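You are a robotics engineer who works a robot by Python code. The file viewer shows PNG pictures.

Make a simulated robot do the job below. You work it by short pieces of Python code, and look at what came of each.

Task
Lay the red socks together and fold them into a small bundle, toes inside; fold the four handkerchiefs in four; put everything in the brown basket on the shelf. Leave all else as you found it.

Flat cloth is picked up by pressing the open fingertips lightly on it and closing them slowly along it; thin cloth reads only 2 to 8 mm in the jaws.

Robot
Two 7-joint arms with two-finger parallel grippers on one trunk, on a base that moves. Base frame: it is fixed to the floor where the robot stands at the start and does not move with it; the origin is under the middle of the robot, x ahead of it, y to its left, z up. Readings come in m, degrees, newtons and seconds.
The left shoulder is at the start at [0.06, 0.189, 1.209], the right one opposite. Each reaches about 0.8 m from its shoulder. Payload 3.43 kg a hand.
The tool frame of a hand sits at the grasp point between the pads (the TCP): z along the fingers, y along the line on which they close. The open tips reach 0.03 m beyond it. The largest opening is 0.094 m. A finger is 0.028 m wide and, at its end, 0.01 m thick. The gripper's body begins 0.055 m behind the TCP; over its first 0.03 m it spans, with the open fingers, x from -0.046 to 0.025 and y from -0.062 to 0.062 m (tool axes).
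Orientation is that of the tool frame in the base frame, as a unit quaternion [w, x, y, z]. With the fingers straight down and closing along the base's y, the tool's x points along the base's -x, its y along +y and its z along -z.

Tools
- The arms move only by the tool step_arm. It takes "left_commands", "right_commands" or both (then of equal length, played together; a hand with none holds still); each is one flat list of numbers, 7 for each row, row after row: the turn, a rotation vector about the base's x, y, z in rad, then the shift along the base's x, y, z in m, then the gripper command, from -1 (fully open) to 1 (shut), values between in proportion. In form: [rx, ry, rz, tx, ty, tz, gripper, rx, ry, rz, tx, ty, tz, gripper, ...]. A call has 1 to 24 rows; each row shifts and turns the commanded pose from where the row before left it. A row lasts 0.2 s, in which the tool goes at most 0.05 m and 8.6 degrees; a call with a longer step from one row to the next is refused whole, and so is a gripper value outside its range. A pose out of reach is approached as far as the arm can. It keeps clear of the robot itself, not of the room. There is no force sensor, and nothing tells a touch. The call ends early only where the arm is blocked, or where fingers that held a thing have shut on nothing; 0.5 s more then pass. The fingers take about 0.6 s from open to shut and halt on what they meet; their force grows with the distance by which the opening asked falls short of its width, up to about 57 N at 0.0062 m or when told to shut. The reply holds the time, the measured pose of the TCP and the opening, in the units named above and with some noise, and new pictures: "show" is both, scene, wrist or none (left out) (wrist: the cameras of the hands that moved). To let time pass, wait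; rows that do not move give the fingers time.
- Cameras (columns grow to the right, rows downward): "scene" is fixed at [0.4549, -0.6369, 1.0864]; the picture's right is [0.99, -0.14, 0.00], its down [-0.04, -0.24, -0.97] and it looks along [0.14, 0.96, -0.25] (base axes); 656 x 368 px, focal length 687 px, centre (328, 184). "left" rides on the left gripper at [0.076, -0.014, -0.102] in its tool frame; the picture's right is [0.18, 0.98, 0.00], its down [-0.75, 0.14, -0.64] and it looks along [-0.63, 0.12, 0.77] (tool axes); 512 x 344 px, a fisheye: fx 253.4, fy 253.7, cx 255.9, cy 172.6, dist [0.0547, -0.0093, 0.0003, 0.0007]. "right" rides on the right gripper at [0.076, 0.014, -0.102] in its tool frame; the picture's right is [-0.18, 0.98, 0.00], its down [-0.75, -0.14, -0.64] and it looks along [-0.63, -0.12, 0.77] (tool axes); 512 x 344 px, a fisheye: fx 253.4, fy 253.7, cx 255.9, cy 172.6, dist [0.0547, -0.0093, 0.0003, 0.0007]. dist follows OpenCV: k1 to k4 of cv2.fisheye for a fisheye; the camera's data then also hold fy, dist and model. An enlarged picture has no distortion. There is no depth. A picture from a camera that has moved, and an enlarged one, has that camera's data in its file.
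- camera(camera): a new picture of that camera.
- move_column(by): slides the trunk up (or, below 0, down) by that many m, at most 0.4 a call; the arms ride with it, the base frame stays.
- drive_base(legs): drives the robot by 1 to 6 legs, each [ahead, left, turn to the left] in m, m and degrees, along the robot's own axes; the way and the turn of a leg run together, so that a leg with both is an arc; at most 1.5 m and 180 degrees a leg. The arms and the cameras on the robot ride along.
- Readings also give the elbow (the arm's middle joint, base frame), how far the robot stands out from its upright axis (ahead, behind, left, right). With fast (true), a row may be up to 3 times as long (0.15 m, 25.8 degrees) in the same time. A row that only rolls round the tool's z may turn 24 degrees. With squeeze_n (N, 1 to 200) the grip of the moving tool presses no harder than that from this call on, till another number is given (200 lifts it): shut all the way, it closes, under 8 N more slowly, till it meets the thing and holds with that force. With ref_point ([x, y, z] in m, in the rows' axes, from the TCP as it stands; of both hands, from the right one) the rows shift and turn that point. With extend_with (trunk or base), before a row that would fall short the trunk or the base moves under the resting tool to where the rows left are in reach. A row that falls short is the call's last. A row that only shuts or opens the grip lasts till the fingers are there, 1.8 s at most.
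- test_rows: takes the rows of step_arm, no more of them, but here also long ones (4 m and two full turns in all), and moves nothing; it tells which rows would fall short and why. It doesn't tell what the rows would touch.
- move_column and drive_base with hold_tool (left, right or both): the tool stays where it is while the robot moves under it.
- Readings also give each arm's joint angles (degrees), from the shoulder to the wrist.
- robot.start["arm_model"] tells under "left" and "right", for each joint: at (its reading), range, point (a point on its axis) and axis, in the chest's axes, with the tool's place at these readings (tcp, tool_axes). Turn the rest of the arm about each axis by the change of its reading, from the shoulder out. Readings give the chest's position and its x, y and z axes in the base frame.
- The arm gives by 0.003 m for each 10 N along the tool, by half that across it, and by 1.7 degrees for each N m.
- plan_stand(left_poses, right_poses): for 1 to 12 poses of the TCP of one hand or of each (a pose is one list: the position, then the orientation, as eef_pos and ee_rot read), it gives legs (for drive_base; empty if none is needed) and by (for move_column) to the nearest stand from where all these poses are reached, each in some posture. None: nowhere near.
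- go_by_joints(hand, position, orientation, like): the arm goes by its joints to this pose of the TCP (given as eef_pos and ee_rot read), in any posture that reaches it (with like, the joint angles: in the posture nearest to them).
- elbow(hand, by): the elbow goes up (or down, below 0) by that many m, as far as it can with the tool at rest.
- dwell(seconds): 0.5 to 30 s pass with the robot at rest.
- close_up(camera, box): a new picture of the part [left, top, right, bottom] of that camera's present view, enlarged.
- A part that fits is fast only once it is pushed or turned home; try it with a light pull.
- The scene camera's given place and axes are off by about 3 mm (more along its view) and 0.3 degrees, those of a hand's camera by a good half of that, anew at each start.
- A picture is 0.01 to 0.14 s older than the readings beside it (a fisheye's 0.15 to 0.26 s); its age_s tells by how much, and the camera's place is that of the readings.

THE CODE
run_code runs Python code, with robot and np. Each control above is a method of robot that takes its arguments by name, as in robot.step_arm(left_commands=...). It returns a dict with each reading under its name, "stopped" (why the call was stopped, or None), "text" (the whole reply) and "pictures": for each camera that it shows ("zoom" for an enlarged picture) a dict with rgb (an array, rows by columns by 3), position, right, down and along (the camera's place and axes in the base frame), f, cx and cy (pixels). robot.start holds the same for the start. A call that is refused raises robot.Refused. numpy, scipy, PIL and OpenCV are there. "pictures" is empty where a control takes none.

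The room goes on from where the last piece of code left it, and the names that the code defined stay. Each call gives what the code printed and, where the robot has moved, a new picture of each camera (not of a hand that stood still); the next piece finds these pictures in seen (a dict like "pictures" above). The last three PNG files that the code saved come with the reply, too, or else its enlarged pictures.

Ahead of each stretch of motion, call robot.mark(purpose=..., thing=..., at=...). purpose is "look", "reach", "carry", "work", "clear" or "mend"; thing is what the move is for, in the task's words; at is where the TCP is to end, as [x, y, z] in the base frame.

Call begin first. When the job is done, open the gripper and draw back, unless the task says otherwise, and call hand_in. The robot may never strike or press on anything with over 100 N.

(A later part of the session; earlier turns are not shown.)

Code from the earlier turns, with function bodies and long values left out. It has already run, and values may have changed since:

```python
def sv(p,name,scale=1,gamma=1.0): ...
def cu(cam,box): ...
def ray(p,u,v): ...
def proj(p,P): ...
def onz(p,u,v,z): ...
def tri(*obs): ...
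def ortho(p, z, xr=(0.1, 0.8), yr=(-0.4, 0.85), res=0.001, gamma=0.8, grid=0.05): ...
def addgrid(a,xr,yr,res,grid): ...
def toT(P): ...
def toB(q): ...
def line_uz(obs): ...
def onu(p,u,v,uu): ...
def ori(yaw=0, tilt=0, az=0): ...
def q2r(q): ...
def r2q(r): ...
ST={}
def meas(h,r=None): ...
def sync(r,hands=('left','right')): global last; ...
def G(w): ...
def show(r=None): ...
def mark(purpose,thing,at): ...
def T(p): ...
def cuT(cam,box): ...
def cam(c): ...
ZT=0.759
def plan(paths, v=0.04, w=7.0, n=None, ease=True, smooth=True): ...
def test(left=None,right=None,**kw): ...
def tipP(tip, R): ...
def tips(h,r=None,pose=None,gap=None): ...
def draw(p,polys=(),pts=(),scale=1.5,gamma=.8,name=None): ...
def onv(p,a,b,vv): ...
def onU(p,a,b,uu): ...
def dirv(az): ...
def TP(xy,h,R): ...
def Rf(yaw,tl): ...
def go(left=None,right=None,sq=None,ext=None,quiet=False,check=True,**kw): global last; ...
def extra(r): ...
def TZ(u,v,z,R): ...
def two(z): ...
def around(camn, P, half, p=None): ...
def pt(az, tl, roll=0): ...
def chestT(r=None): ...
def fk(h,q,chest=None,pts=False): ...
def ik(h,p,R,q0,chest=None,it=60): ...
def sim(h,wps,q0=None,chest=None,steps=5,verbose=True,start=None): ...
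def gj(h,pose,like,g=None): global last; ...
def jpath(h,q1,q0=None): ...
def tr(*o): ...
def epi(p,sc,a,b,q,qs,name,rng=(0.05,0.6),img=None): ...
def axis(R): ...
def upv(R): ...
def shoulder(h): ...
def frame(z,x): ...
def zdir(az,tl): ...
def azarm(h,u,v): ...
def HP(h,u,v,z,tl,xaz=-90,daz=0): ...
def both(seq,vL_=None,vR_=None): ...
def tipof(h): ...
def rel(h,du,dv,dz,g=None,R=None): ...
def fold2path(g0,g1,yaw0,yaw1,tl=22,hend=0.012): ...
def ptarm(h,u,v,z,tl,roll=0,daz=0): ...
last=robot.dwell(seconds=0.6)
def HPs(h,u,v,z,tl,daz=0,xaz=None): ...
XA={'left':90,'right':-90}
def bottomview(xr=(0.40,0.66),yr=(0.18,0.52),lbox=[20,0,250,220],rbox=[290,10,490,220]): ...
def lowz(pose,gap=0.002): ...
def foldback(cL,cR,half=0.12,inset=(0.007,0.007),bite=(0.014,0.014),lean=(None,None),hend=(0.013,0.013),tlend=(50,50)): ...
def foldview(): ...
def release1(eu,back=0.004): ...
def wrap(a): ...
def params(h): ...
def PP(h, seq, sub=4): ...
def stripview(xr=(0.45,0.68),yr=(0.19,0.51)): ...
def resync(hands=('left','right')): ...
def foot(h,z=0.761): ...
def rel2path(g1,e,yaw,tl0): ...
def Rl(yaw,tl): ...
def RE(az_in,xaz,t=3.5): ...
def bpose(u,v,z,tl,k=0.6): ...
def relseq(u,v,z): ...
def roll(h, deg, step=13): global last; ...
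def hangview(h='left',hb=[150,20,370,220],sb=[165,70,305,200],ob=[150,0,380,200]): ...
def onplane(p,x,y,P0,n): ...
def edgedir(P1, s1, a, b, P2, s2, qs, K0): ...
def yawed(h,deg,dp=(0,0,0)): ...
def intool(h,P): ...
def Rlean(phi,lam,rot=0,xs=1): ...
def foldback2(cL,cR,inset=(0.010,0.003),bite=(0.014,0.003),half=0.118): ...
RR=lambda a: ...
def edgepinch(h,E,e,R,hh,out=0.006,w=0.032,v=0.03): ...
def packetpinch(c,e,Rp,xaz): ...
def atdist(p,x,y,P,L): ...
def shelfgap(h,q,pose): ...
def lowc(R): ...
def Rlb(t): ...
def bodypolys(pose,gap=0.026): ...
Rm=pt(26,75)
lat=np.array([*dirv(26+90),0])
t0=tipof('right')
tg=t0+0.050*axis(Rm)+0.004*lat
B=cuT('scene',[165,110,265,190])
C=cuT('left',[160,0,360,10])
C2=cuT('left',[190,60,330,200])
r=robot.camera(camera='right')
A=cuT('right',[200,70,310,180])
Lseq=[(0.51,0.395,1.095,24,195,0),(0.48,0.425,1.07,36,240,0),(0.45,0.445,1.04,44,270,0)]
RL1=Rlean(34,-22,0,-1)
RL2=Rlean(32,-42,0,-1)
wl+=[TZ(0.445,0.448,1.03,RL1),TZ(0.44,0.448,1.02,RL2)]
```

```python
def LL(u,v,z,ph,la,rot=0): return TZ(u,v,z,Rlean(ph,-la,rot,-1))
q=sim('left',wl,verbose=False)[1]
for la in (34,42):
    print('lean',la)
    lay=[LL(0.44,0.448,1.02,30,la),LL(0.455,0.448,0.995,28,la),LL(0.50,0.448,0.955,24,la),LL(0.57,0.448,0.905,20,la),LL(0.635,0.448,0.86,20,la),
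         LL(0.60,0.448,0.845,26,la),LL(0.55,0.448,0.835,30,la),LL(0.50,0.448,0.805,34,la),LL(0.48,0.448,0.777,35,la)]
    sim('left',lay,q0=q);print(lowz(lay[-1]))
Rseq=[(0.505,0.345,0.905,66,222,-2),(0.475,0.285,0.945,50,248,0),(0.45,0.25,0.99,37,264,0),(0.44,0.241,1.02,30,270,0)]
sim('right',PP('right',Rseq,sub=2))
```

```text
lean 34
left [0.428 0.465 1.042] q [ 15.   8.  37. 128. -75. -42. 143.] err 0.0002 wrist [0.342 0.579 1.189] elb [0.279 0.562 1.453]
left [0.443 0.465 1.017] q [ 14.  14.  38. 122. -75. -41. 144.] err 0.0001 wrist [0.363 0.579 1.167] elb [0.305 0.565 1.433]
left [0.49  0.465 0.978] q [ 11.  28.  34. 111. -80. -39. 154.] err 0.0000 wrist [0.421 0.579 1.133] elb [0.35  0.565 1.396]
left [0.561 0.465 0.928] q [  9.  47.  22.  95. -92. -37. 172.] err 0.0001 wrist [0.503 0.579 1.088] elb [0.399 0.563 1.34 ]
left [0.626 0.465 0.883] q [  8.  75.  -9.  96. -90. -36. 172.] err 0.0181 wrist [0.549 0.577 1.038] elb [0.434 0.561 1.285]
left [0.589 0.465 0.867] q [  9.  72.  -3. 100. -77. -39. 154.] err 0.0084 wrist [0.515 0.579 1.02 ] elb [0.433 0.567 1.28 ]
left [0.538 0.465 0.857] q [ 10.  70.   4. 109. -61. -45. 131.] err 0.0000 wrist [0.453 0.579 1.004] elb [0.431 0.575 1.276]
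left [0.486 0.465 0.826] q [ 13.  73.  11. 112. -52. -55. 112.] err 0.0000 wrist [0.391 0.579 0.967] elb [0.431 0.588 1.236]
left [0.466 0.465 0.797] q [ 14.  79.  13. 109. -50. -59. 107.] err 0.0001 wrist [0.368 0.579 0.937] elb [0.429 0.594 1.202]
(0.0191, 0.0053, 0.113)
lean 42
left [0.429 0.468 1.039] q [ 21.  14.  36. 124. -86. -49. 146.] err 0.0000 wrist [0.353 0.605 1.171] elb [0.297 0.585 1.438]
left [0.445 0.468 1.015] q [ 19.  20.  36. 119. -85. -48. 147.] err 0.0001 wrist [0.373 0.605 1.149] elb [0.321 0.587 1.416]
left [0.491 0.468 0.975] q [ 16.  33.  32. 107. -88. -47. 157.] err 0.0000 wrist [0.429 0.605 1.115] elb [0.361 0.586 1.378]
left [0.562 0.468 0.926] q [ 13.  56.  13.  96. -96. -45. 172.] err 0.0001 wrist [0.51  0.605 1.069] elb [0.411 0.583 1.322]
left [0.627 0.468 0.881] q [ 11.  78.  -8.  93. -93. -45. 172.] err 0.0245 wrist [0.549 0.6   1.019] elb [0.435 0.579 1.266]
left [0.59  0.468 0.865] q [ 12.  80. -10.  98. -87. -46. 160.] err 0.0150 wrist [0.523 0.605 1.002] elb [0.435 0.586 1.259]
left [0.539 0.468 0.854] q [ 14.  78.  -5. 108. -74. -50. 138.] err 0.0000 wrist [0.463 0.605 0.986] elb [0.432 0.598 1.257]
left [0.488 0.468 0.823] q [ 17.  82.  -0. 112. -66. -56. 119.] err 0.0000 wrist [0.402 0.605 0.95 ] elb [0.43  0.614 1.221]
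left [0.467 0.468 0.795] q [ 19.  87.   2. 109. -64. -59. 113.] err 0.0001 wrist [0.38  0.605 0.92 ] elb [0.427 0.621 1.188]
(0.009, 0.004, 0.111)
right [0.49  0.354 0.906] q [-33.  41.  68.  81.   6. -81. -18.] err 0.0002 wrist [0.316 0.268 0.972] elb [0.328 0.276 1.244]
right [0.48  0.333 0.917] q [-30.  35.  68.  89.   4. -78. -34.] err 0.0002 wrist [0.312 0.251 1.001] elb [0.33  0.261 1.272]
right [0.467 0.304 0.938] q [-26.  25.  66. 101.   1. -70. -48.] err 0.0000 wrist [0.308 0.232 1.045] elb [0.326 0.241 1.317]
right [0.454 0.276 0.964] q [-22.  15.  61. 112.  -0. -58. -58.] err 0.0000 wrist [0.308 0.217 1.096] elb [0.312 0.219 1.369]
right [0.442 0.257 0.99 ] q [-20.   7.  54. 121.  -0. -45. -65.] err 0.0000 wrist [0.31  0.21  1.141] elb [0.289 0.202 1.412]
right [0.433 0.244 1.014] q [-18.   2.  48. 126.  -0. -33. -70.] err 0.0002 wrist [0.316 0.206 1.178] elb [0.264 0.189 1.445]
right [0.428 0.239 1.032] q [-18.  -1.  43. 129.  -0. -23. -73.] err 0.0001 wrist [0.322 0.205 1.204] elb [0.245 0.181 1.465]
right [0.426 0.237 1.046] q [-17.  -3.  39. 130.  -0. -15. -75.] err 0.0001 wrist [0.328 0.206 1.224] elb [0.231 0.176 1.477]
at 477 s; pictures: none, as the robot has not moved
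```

```python
for la,ph in ((34,38),(38,40),(40,44)):
    print('lean',la,ph)
    lay=[LL(0.44,0.448,1.02,32,la),LL(0.455,0.448,0.995,32,la),LL(0.50,0.448,0.955,ph-4,la),LL(0.57,0.448,0.905,ph-2,la),LL(0.635,0.448,0.86,ph,la),
         LL(0.60,0.448,0.845,ph-2,la),LL(0.55,0.448,0.835,36,la),LL(0.50,0.448,0.805,36,la),LL(0.48,0.448,0.777,36,la)]
    sim('left',lay,q0=q);print(lowz(lay[-1]))
```

```text
lean 34 38
left [0.427 0.465 1.041] q [ 16.   7.  39. 128. -73. -43. 139.] err 0.0000 wrist [0.337 0.579 1.185] elb [0.278 0.563 1.451]
left [0.442 0.465 1.016] q [ 15.  12.  42. 122. -70. -44. 136.] err 0.0001 wrist [0.352 0.579 1.16 ] elb [0.303 0.567 1.428]
left [0.486 0.465 0.976] q [ 13.  23.  44. 109. -66. -45. 134.] err 0.0000 wrist [0.391 0.579 1.117] elb [0.342 0.568 1.385]
left [0.555 0.465 0.925] q [ 10.  40.  40.  92. -66. -44. 138.] err 0.0000 wrist [0.455 0.579 1.063] elb [0.384 0.567 1.326]
left [0.62  0.465 0.88 ] q [  9.  56.  33.  76. -69. -42. 144.] err 0.0000 wrist [0.515 0.579 1.014] elb [0.412 0.564 1.266]
left [0.585 0.465 0.865] q [  9.  54.  37.  79. -66. -43. 139.] err 0.0000 wrist [0.485 0.579 1.003] elb [0.407 0.567 1.264]
left [0.535 0.465 0.855] q [ 11.  50.  45.  84. -60. -47. 129.] err 0.0001 wrist [0.436 0.579 0.993] elb [0.397 0.572 1.263]
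left [0.485 0.465 0.825] q [ 13.  52.  51.  85. -56. -52. 118.] err 0.0002 wrist [0.385 0.579 0.963] elb [0.39  0.58  1.235]
left [0.465 0.465 0.797] q [ 14.  57.  53.  81. -54. -54. 114.] err 0.0001 wrist [0.365 0.579 0.935] elb [0.387 0.585 1.206]
(0.0178, 0.0052, 0.111)
lean 38 40
left [0.427 0.466 1.04 ] q [ 19.  11.  38. 126. -79. -47. 141.] err 0.0001 wrist [0.342 0.593 1.177] elb [0.288 0.575 1.444]
left [0.442 0.466 1.015] q [ 17.  16.  41. 121. -76. -47. 138.] err 0.0001 wrist [0.357 0.593 1.152] elb [0.311 0.578 1.42 ]
left [0.486 0.466 0.974] q [ 15.  26.  44. 108. -70. -50. 133.] err 0.0000 wrist [0.391 0.593 1.105] elb [0.348 0.581 1.374]
left [0.555 0.466 0.924] q [ 12.  42.  40.  91. -70. -49. 137.] err 0.0000 wrist [0.456 0.593 1.051] elb [0.388 0.578 1.315]
left [0.62  0.466 0.878] q [ 11.  59.  32.  74. -73. -47. 144.] err 0.0000 wrist [0.516 0.593 1.002] elb [0.414 0.574 1.254]
left [0.585 0.466 0.864] q [ 11.  57.  36.  77. -70. -48. 140.] err 0.0001 wrist [0.486 0.593 0.991] elb [0.409 0.577 1.252]
left [0.536 0.466 0.854] q [ 13.  53.  42.  83. -67. -50. 132.] err 0.0001 wrist [0.441 0.592 0.985] elb [0.4   0.583 1.254]
left [0.486 0.466 0.824] q [ 15.  56.  48.  84. -63. -53. 122.] err 0.0002 wrist [0.391 0.592 0.955] elb [0.392 0.593 1.228]
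left [0.466 0.466 0.796] q [ 16.  61.  50.  80. -62. -55. 118.] err 0.0001 wrist [0.371 0.593 0.927] elb [0.388 0.598 1.199]
(0.0128, 0.0046, 0.111)
lean 40 44
left [0.428 0.467 1.039] q [ 20.  12.  38. 125. -81. -49. 142.] err 0.0000 wrist [0.345 0.599 1.173] elb [0.292 0.58  1.44 ]
left [0.443 0.467 1.014] q [ 19.  18.  40. 120. -78. -49. 139.] err 0.0001 wrist [0.36  0.599 1.148] elb [0.315 0.584 1.416]
left [0.485 0.467 0.973] q [ 17.  28.  46. 107. -70. -54. 128.] err 0.0000 wrist [0.384 0.599 1.093] elb [0.35  0.589 1.363]
left [0.555 0.467 0.922] q [ 14.  44.  41.  89. -69. -53. 132.] err 0.0000 wrist [0.45  0.599 1.039] elb [0.388 0.584 1.304]
left [0.619 0.467 0.877] q [ 12.  60.  34.  72. -71. -51. 140.] err 0.0000 wrist [0.51  0.599 0.989] elb [0.412 0.579 1.243]
left [0.585 0.467 0.862] q [ 13.  58.  38.  76. -70. -52. 135.] err 0.0001 wrist [0.48  0.599 0.979] elb [0.407 0.583 1.241]
left [0.536 0.467 0.854] q [ 14.  55.  41.  82. -70. -51. 134.] err 0.0001 wrist [0.444 0.599 0.981] elb [0.401 0.588 1.25 ]
left [0.486 0.467 0.824] q [ 16.  57.  47.  83. -66. -54. 123.] err 0.0002 wrist [0.394 0.599 0.951] elb [0.392 0.598 1.224]
left [0.466 0.467 0.796] q [ 18.  62.  49.  80. -65. -55. 119.] err 0.0001 wrist [0.374 0.599 0.923] elb [0.388 0.603 1.195]
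(0.0103, 0.0043, 0.11)
at 477 s; pictures: none, as the robot has not moved
```

```python
Lseq=[(0.51,0.39,1.095,24,195,0),(0.48,0.42,1.07,36,240,0),(0.452,0.438,1.045,44,270,0)]
wl=PP('left',Lseq,sub=3)+[LL(0.445,0.444,1.032,34,22),LL(0.44,0.446,1.02,32,38)]
Rseq=[(0.482,0.35,0.905,66,218,-2),(0.458,0.285,0.94,52,244,0),(0.445,0.252,0.985,38,263,0)]
wr=PP('right',Rseq,sub=3)+[HP('right',0.442,0.244,1.005,33,268),HP('right',0.44,0.241,1.02,30,270)]
for a,b in zip(wl,wr):
    ta=a[0]+.03*axis(a[1]);tb=b[0]+.03*axis(b[1]);print(ta.round(3),tb.round(3),np.linalg.norm(ta-tb).round(3))
mark('work','beige handkerchief, spread it',wr[-1][0])
go(left=wl,right=wr,v=0.025,w=6.5)
robot.dwell(seconds=1.0)
A=cuT('right',[130,0,380,200]);C=cuT('left',[130,0,380,200]);sv(np.hstack([draw(C,gamma=.55,scale=1.2),draw(A,gamma=.55,scale=1.2)]),'a.png')
B=cuT('scene',[80,0,300,230]);draw(B,name='b.png',gamma=.55,scale=1.6)
```

```text
[0.527 0.37  1.099] [0.508 0.376 0.894] 0.206
[0.519 0.38  1.098] [0.494 0.364 0.899] 0.201
[0.51  0.39  1.095] [0.482 0.35  0.905] 0.196
[0.5   0.401 1.089] [0.473 0.33  0.914] 0.191
[0.49  0.411 1.08 ] [0.464 0.305 0.926] 0.188
[0.48 0.42 1.07] [0.458 0.285 0.94 ] 0.189
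[0.47  0.427 1.062] [0.453 0.271 0.954] 0.19
[0.461 0.433 1.053] [0.448 0.26  0.969] 0.193
[0.452 0.438 1.045] [0.445 0.252 0.985] 0.196
[0.445 0.444 1.032] [0.442 0.244 1.005] 0.202
[0.44  0.446 1.02 ] [0.44  0.241 1.02 ] 0.205
left T [0.4287 0.4656 1.0408] err [1.2 1.1 0.8] rot err 0.3 gap 0.0018 J [18.3, 11.0, 37.1, 127.1, -78.5, -46.8, 140.9] elb [0.289 0.574 1.446]
right T [0.4252 0.2373 1.0476] err [-0.4  0.7  1.6] rot err 0.1 gap 0.0018 J [-17.6, -2.5, 37.1, 131.2, -0.1, -15.9, -74.8] elb [0.231 0.176 1.479]
t 482.8 stopped None chest [0.0658 0.3322 1.2091]
at 484 s; pictures: scene, right, left, a.png, b.png
```

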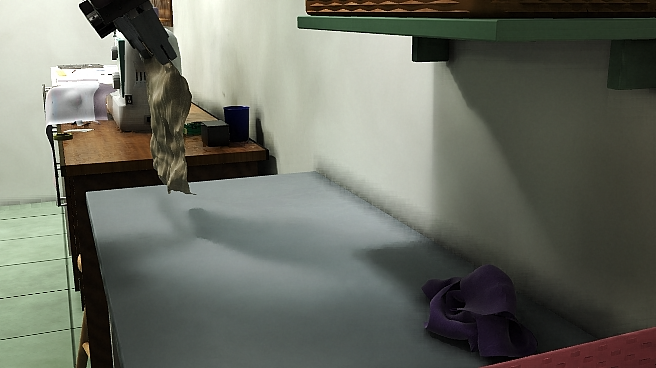

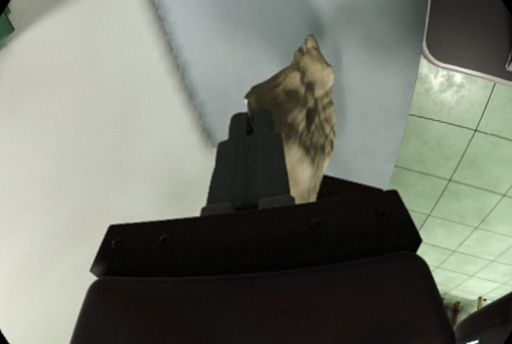

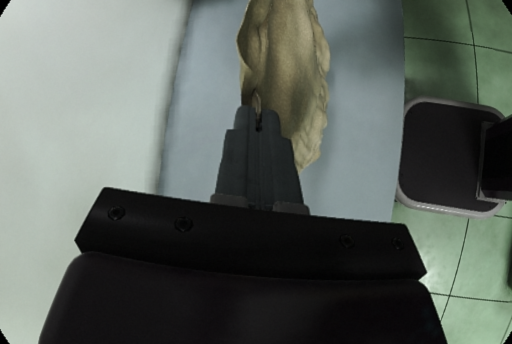

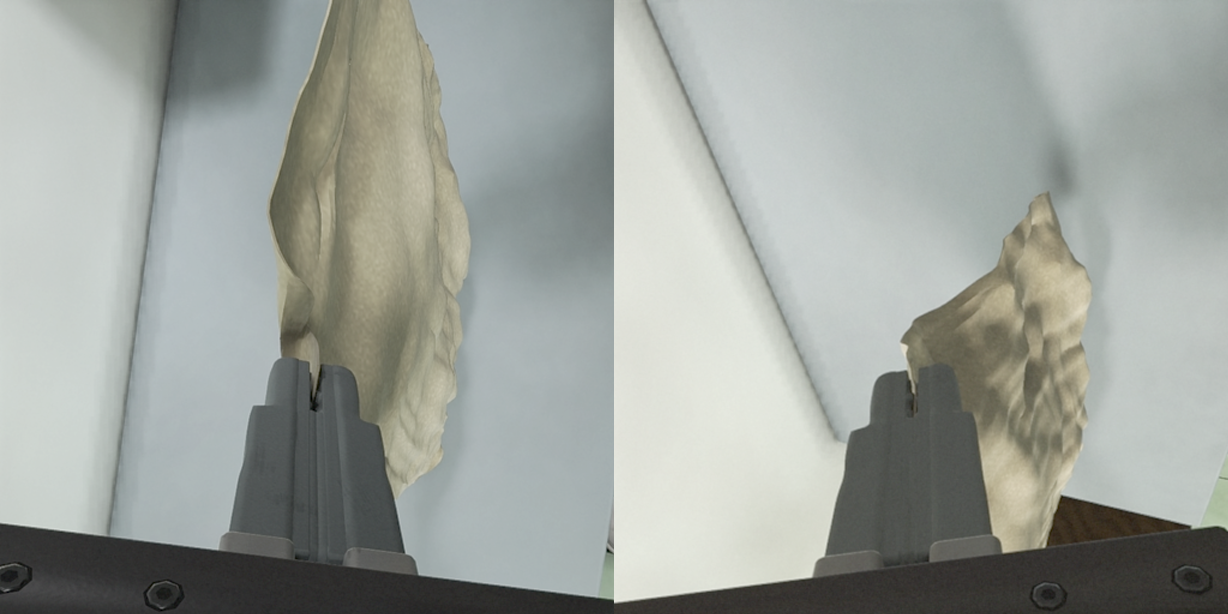

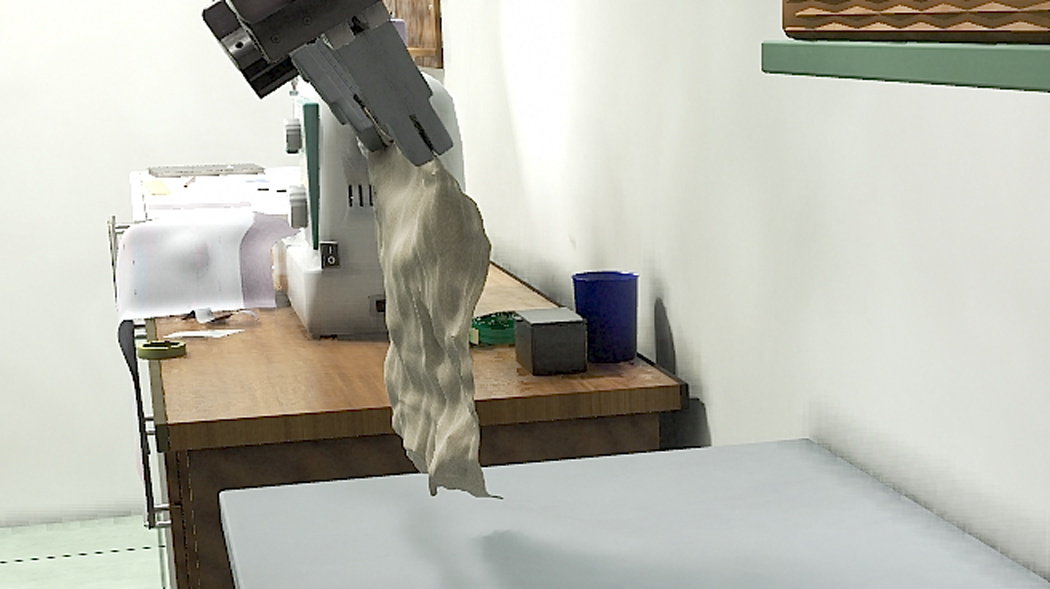

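```python
C=cuT('left',[130,0,380,10]);draw(C,name='a.png',gamma=.55,scale=1.6)
A=cuT('right',[200,10,380,200]);draw(A,name='b.png',gamma=.55,scale=1.6)
B=cuT('scene',[120,40,230,210]);draw(B,name='c.png',gamma=.55,scale=1.6)
```

```text
at 484 s; pictures: a.png, b.png, c.png
```

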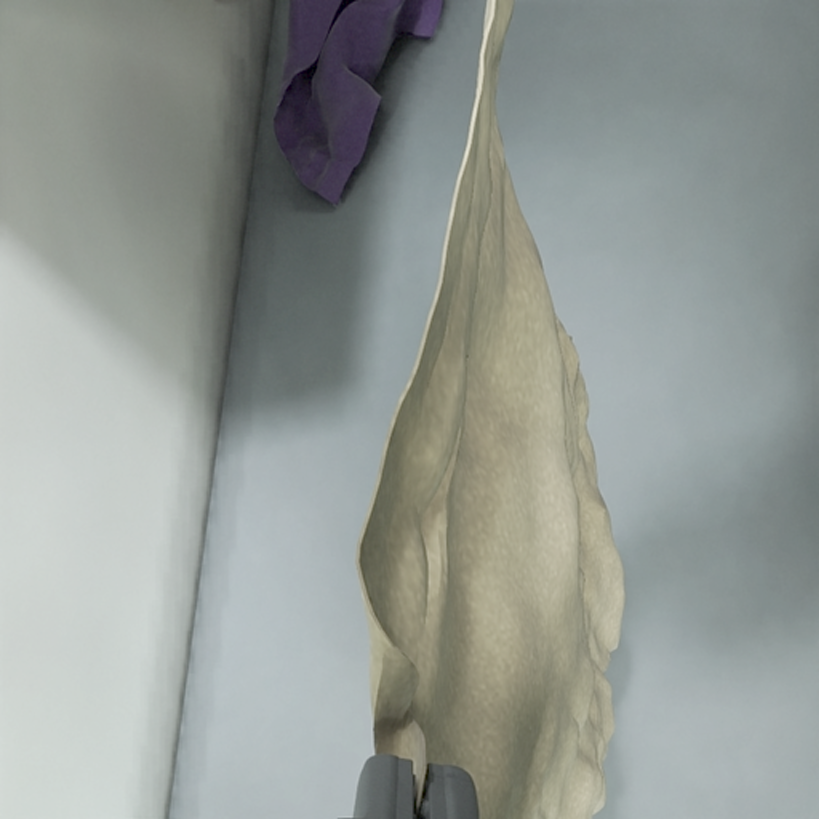

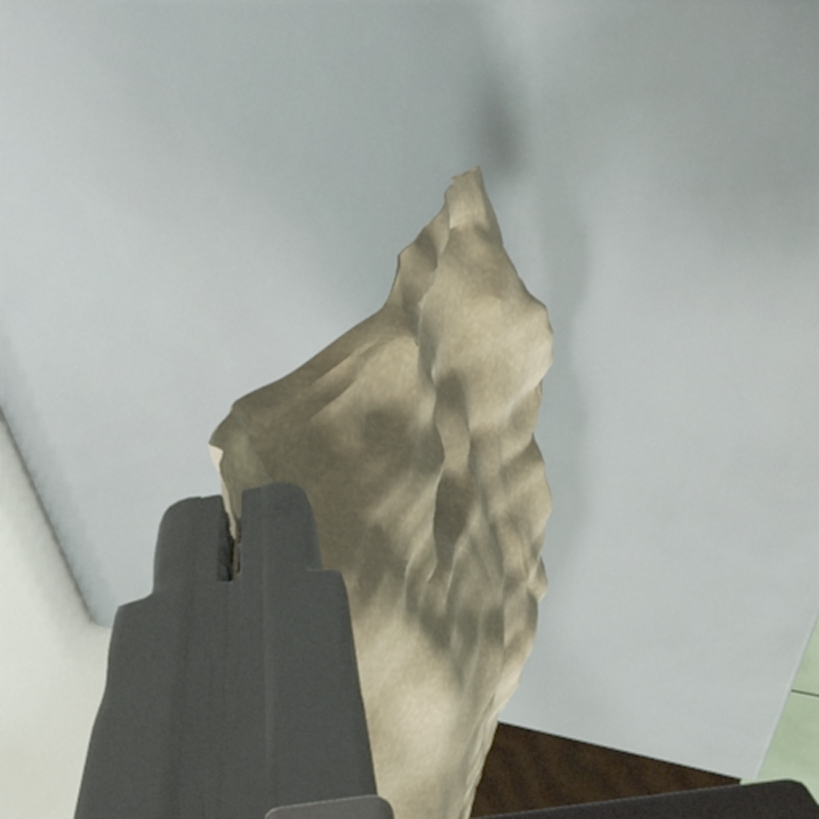

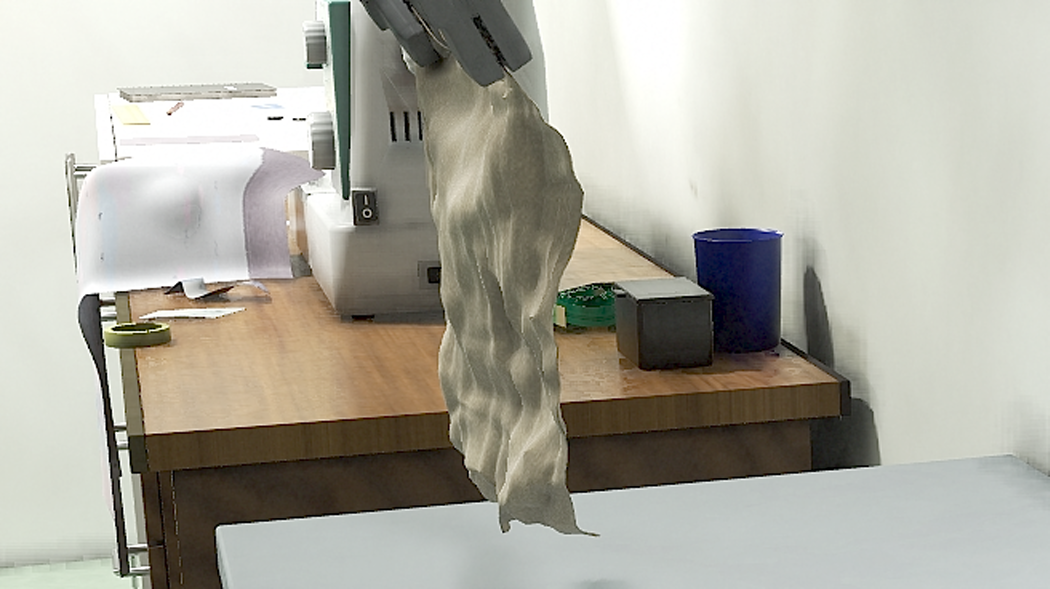

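```python
vL,vR=0.451,0.236
seq=[(0.462,0.997,28,33),(0.512,0.962,22,36),(0.578,0.91,16,38),(0.638,0.862,14,40)]
wl=[LL(u,vL,z,ph,38) for u,z,t,ph in seq];wr=[HP('right',u,vR,z,t,-90) for u,z,t,ph in seq]
mark('work','beige handkerchief, lay it on the table',wr[-1][0])
go(left=wl,right=wr,v=0.022)
A=cuT('right',[290,10,490,220]);C=cuT('left',[230,0,480,250]);B=cuT('scene',[130,110,340,260]);draw(B,name='b.png',gamma=.55,scale=1.6)
xr=(0.40,0.66);yr=(0.18,0.52)
sv(np.hstack([ortho(C,.764,xr,yr,0.0005,gamma=.6,grid=.02),ortho(A,.764,xr,yr,0.0005,gamma=.6,grid=.02)]),'a.png')
```

```text
left T [0.6231 0.4687 0.8808] err [ 0.3 -0.8  0.7] rot err 0.6 gap 0.0018 J [10.9, 59.7, 28.9, 76.2, -73.9, -46.8, 145.0] elb [0.416 0.576 1.259]
right T [0.6297 0.2355 0.892 ] err [-1.2  0.8  0.9] rot err 0.2 gap 0.0018 J [-10.6, 54.1, 22.8, 71.7, -0.1, 17.3, -79.9] elb [0.41  0.195 1.305]
t 487.3 stopped None chest [0.0674 0.3321 1.2092]
at 487 s; pictures: scene, right, left, b.png, a.png
```

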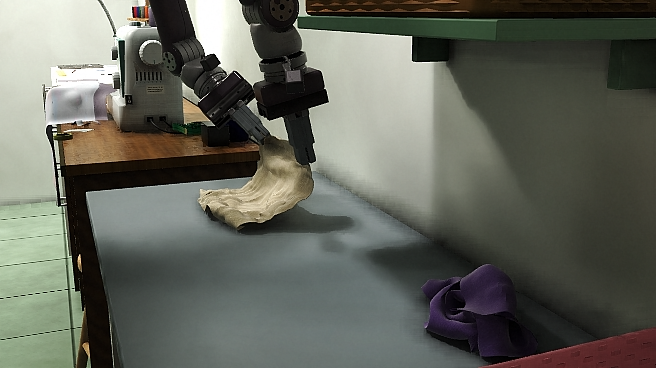

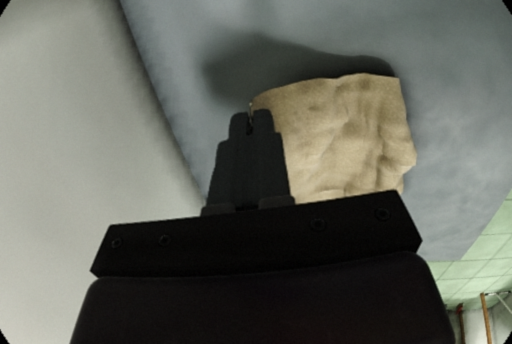

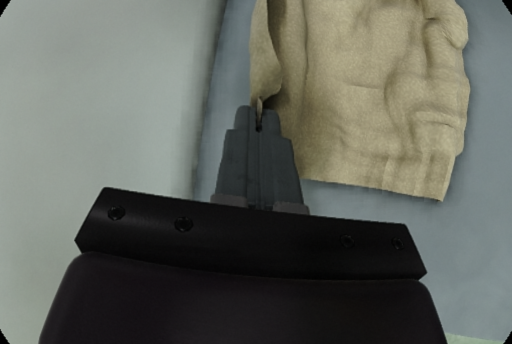

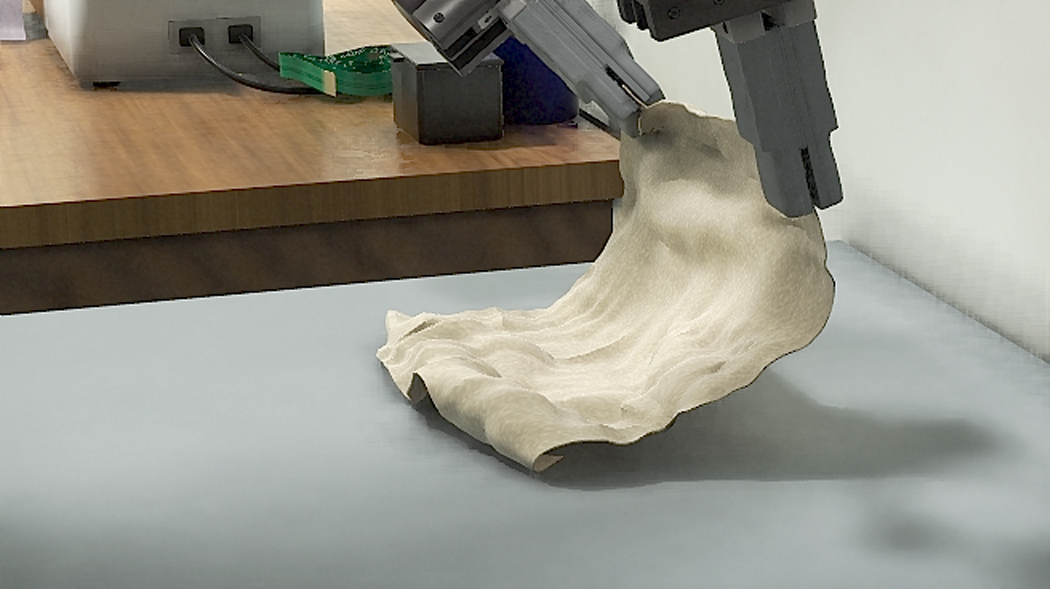

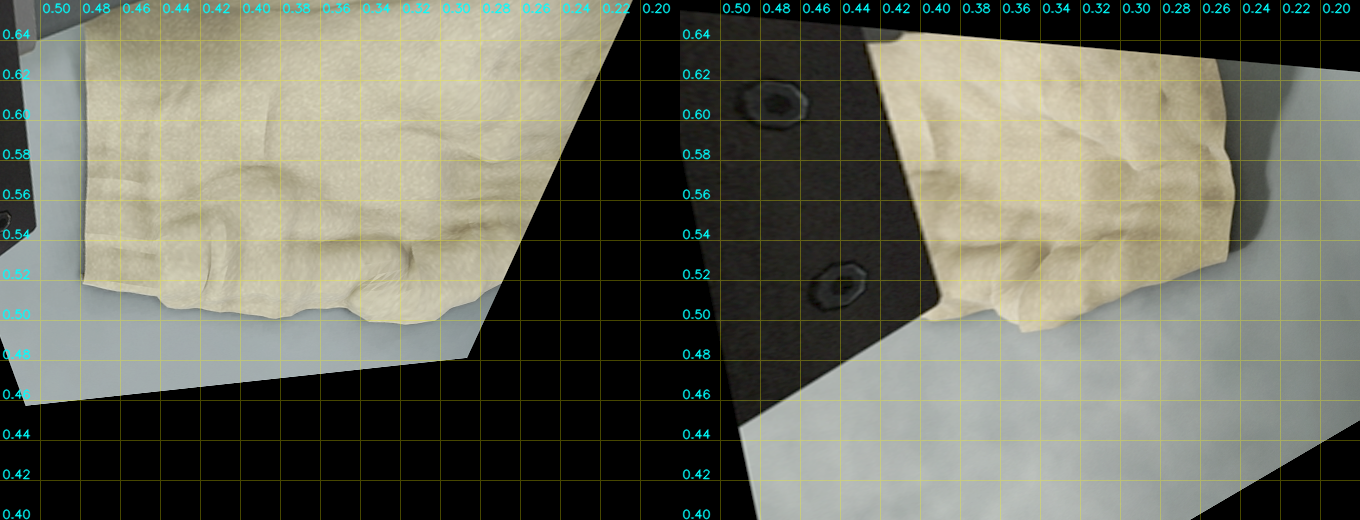

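```python
B=cuT('scene',[195,180,315,245]);draw(B,name='b.png',gamma=.55,scale=1.6)
A=cuT('right',[330,40,450,200]);draw(A,name='a.png',gamma=.55,scale=1.6)
C=cuT('left',[300,0,500,10]);draw(C,name='c.png',gamma=.55,scale=1.6)
```

```text
at 487 s; pictures: b.png, a.png, c.png
```

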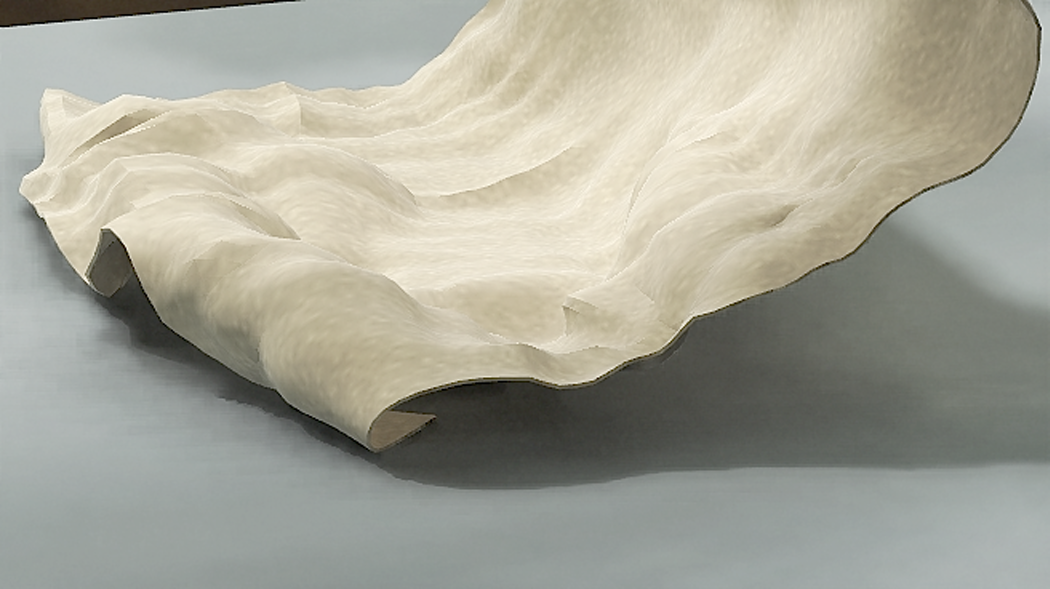

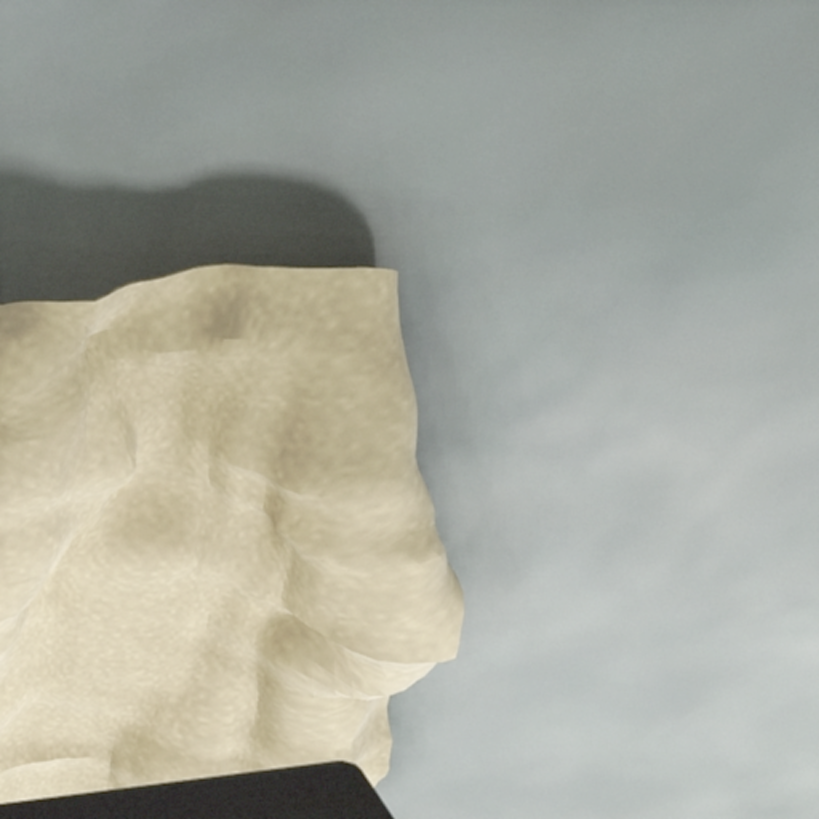

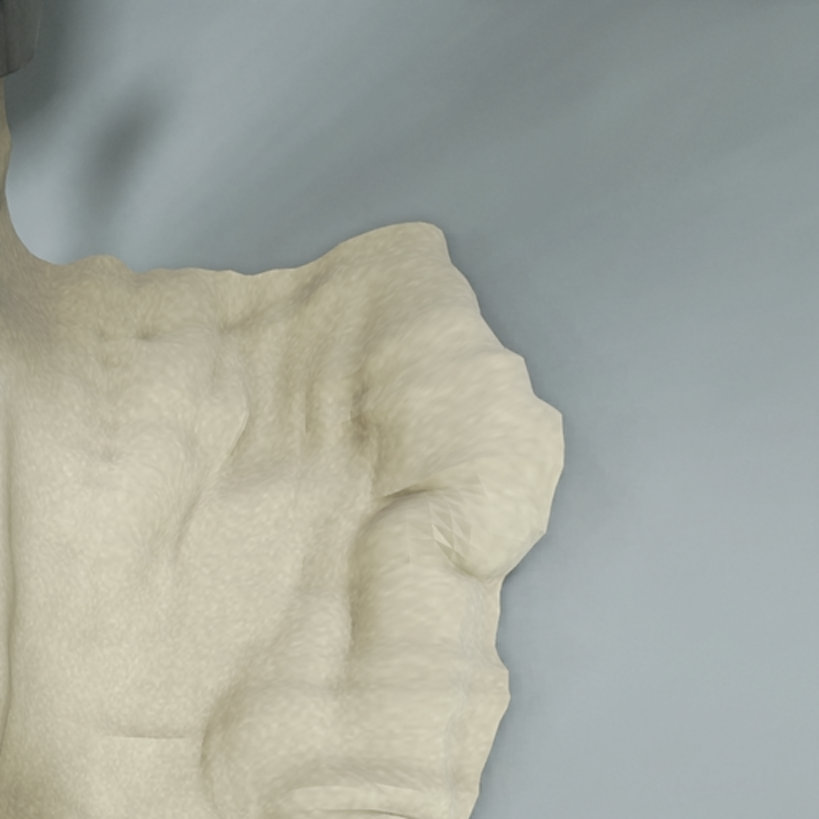

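```python
def foldback3(cL,cR,inset=(0.008,0.008),bite=(0.004,0.017),half=0.116):
    fb=foldback(cL,cR,half=half,inset=inset,bite=bite)
    cL=np.array(cL);cR=np.array(cR);ev=(cL-cR)/np.linalg.norm(cL-cR);eu=np.array([ev[1],-ev[0]]);rot=np.degrees(np.arctan2(eu[1],eu[0]))
    c=cL-inset[0]*ev;db=bite[0]-0.014
    fb['left']=[TZ(*(c+a*eu),ZT+hh,Rlean(ph,-la,rot,-1)) for a,hh,ph,la in[(half-0.005+db*.3,half-0.03,39,38),(half*.62+db*.6,half*.64,39,37),(bite[0]+0.018,0.045,39,35),(bite[0],0.019,40,33)]]
    print('left',lowz(fb['left'][-1]),'rot',rot);return fb
fb=foldback3((0.514,0.478),(0.519,0.246))
for a,b in zip(fb['left'],fb['right']): print((a[0]+.03*axis(a[1])).round(3),(b[0]+.03*axis(b[1])).round(3))
mark('work','beige handkerchief, first fold',fb['right'][-1][0])
go(left=fb['left'][:3],right=fb['right'][:3],v=0.018)
A=cuT('right',[150,0,400,200]);C=cuT('left',[150,40,400,240]);B=cuT('scene',[170,150,330,260]);draw(B,name='b.png',gamma=.55,scale=1.6)
xr=(0.46,0.68);yr=(0.20,0.52)
sv(np.hstack([ortho(C,.764,xr,yr,0.0005,gamma=.6,grid=.02),ortho(A,.764,xr,yr,0.0005,gamma=.6,grid=.02)]),'a.png')
sv(np.hstack([draw(C,gamma=.55,scale=1.2),draw(A,gamma=.55,scale=1.2)]),'c.png')
```

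```text
left clearances (0.0194, 0.0042, 0.064)
right clearances (0.019, 0.0039, 0.063)
left (0.0146, 0.0061, 0.106) rot 1.2346317054041178
[0.622 0.472 0.845] [0.63  0.256 0.847]
[0.58  0.471 0.833] [0.591 0.256 0.836]
[0.536 0.47  0.804] [0.554 0.255 0.804]
[0.518 0.47  0.778] [0.536 0.254 0.772]
left T [0.5206 0.4866 0.823 ] err [ 0.3 -0.8 -0.1] rot err 0.8 gap 0.0018 J [16.2, 58.0, 42.6, 83.6, -60.8, -52.4, 121.1] elb [0.398 0.599 1.227]
right T [0.5323 0.2515 0.8266] err [-1.1  0.8  1. ] rot err 0.5 gap 0.0018 J [-16.7, 47.1, 54.7, 82.4, 4.3, -48.2, -81.8] elb [0.377 0.218 1.248]
t 489.6 stopped None chest [0.0667 0.3322 1.2056]
at 490 s; pictures: scene, right, left, b.png, a.png, c.png
```

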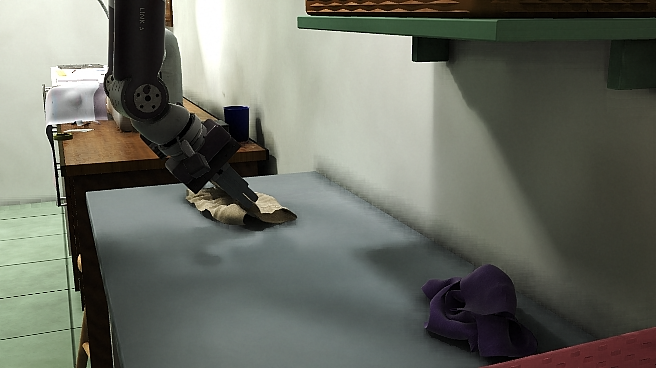

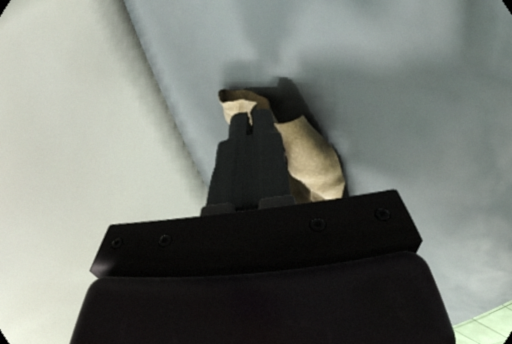

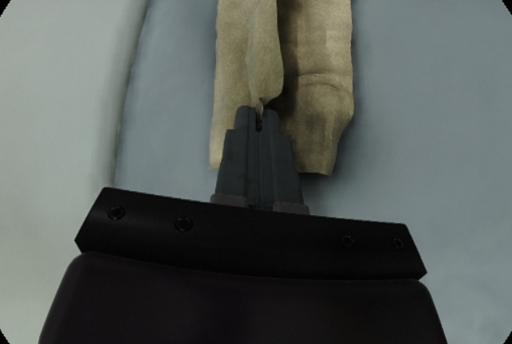

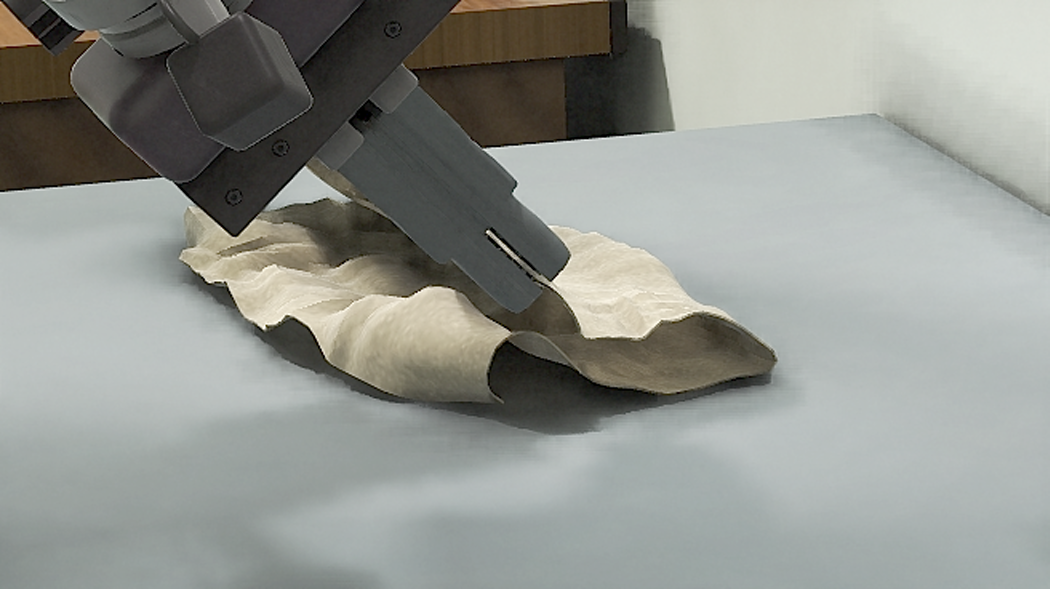

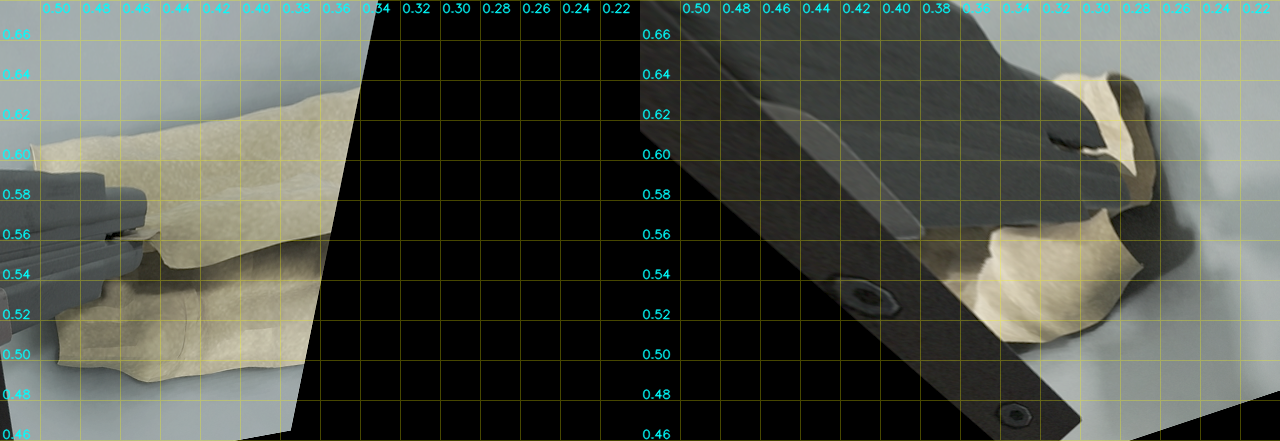

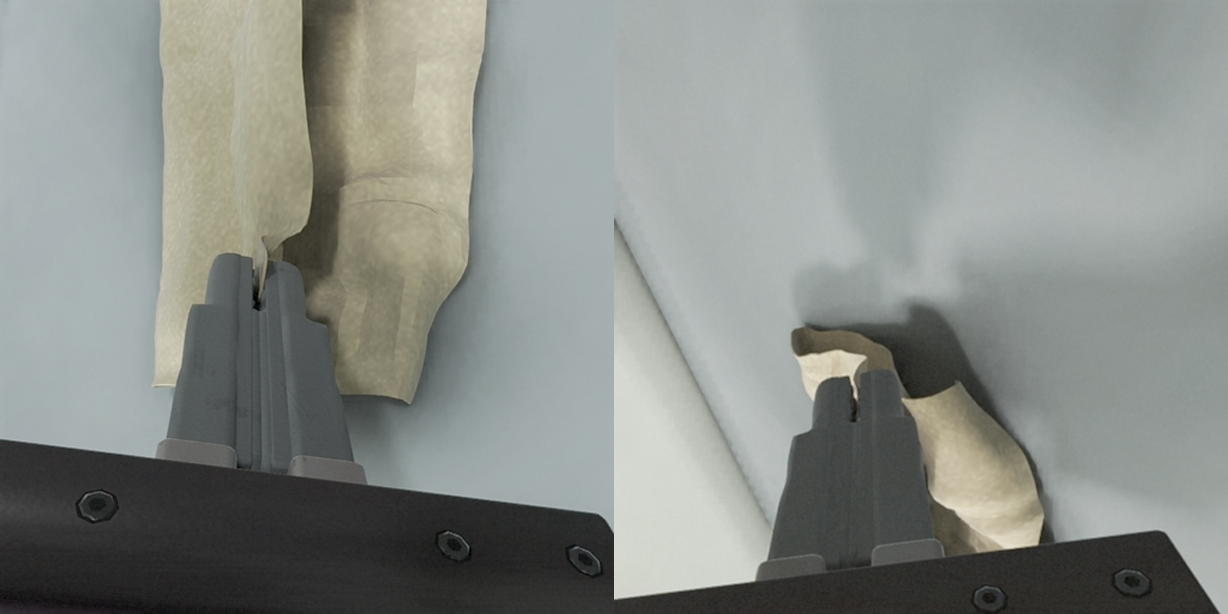

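```python
for a,b in [((291,399),(510,333)),((345,381),(502,402))]:
    print(tr((A,1.2,*a),(B,1.6,*b)))
print(tr((C,1.2,412,403),(B,1.6,190,208)), onz(C,412/1.2,403/1.2,0.764), onz(C,412/1.2,403/1.2,0.775))
print(tr((A,1.2,180,342),(B,1.6,776,360)))
A2=cuT('right',[250,60,360,170]);draw(A2,name='a.png',gamma=.55,scale=1.6)
B2=cuT('scene',[215,185,305,240]);draw(B2,name='b.png',gamma=.55,scale=1.6)
```

```text
(array([0.5522, 0.2635, 0.7859]), [0.0006, 0.0006])
(array([0.5496, 0.2711, 0.7619]), [0.0013, 0.0013])
(array([0.4979, 0.4906, 0.7717]), [0.0024, 0.0024]) [0.4974 0.4912 0.764 ] [0.4945 0.4907 0.775 ]
(array([0.6372, 0.2775, 0.7648]), [0.001, 0.001])
at 490 s; pictures: a.png, b.png
```

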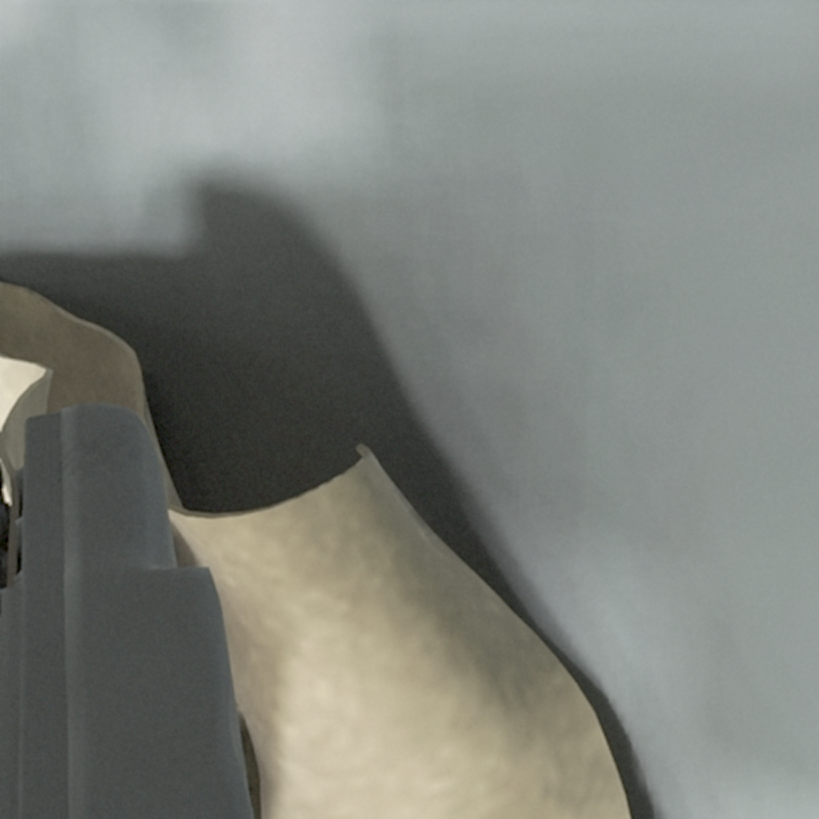

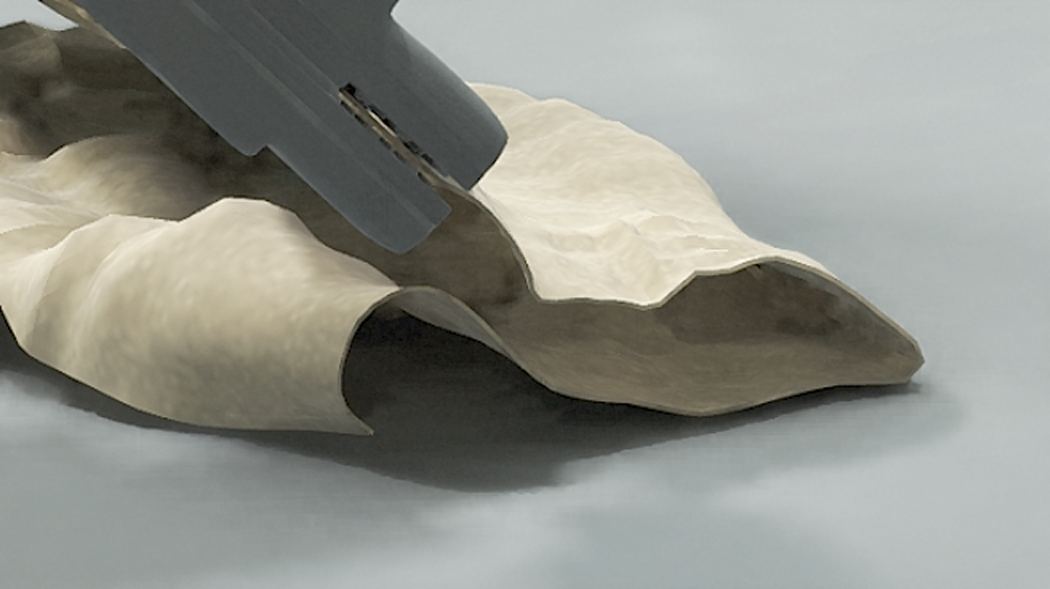

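```python
rot=12
def RR(u,v,h,tl,k): return HP('right',u,v,ZT+h,tl,-90+rot,daz=k*(rot-azarm('right',u,v)))
wr=[RR(0.546,0.274,0.041,47,.4),RR(0.552,0.279,0.033,49,.5),RR(0.563,0.283,0.023,50,.6),RR(0.569,0.284,0.014,50,.6)]
wl=[TZ(u,v,ZT+h,Rlean(40,-la,r_,-1)) for u,v,h,la,r_ in[(0.519,0.479,0.040,35,7),(0.510,0.483,0.033,34,10),(0.504,0.485,0.026,33,12),(0.502,0.485,0.020,33,12)]]
print(lowz(wl[-1]),lowz(wr[-1]))
mark('work','beige handkerchief, first fold',wr[-1][0])
go(left=wl,right=wr,n=[3,1.5,2,2])
A=cuT('right',[150,0,400,200]);C=cuT('left',[150,40,400,240]);B=cuT('scene',[170,165,320,250]);draw(B,name='b.png',gamma=.55,scale=1.6)
xr=(0.46,0.68);yr=(0.20,0.52)
sv(np.hstack([ortho(C,.764,xr,yr,0.0005,gamma=.6,grid=.02),ortho(A,.764,xr,yr,0.0005,gamma=.6,grid=.02)]),'a.png')
sv(np.hstack([draw(C,gamma=.55,scale=1.2),draw(A,gamma=.55,scale=1.2)]),'c.png')
```

```text
(0.0156, 0.0071, 0.107) (0.0207, 0.0053, 0.066)
left T [0.4837 0.4977 0.7988] err [0.9 0.1 0.5] rot err 0.5 gap 0.0018 J [15.9, 58.5, 51.5, 85.2, -41.8, -60.5, 109.8] elb [0.388 0.595 1.202]
right T [0.546  0.2792 0.7935] err [-0.7  0.9  1.2] rot err 0.5 gap 0.0018 J [-19.9, 58.0, 53.8, 72.0, 4.8, -53.7, -88.2] elb [0.378 0.233 1.199]
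t 492.0 stopped None chest [0.0668 0.3323 1.2057]
at 492 s; pictures: scene, right, left, b.png, a.png, c.png
```

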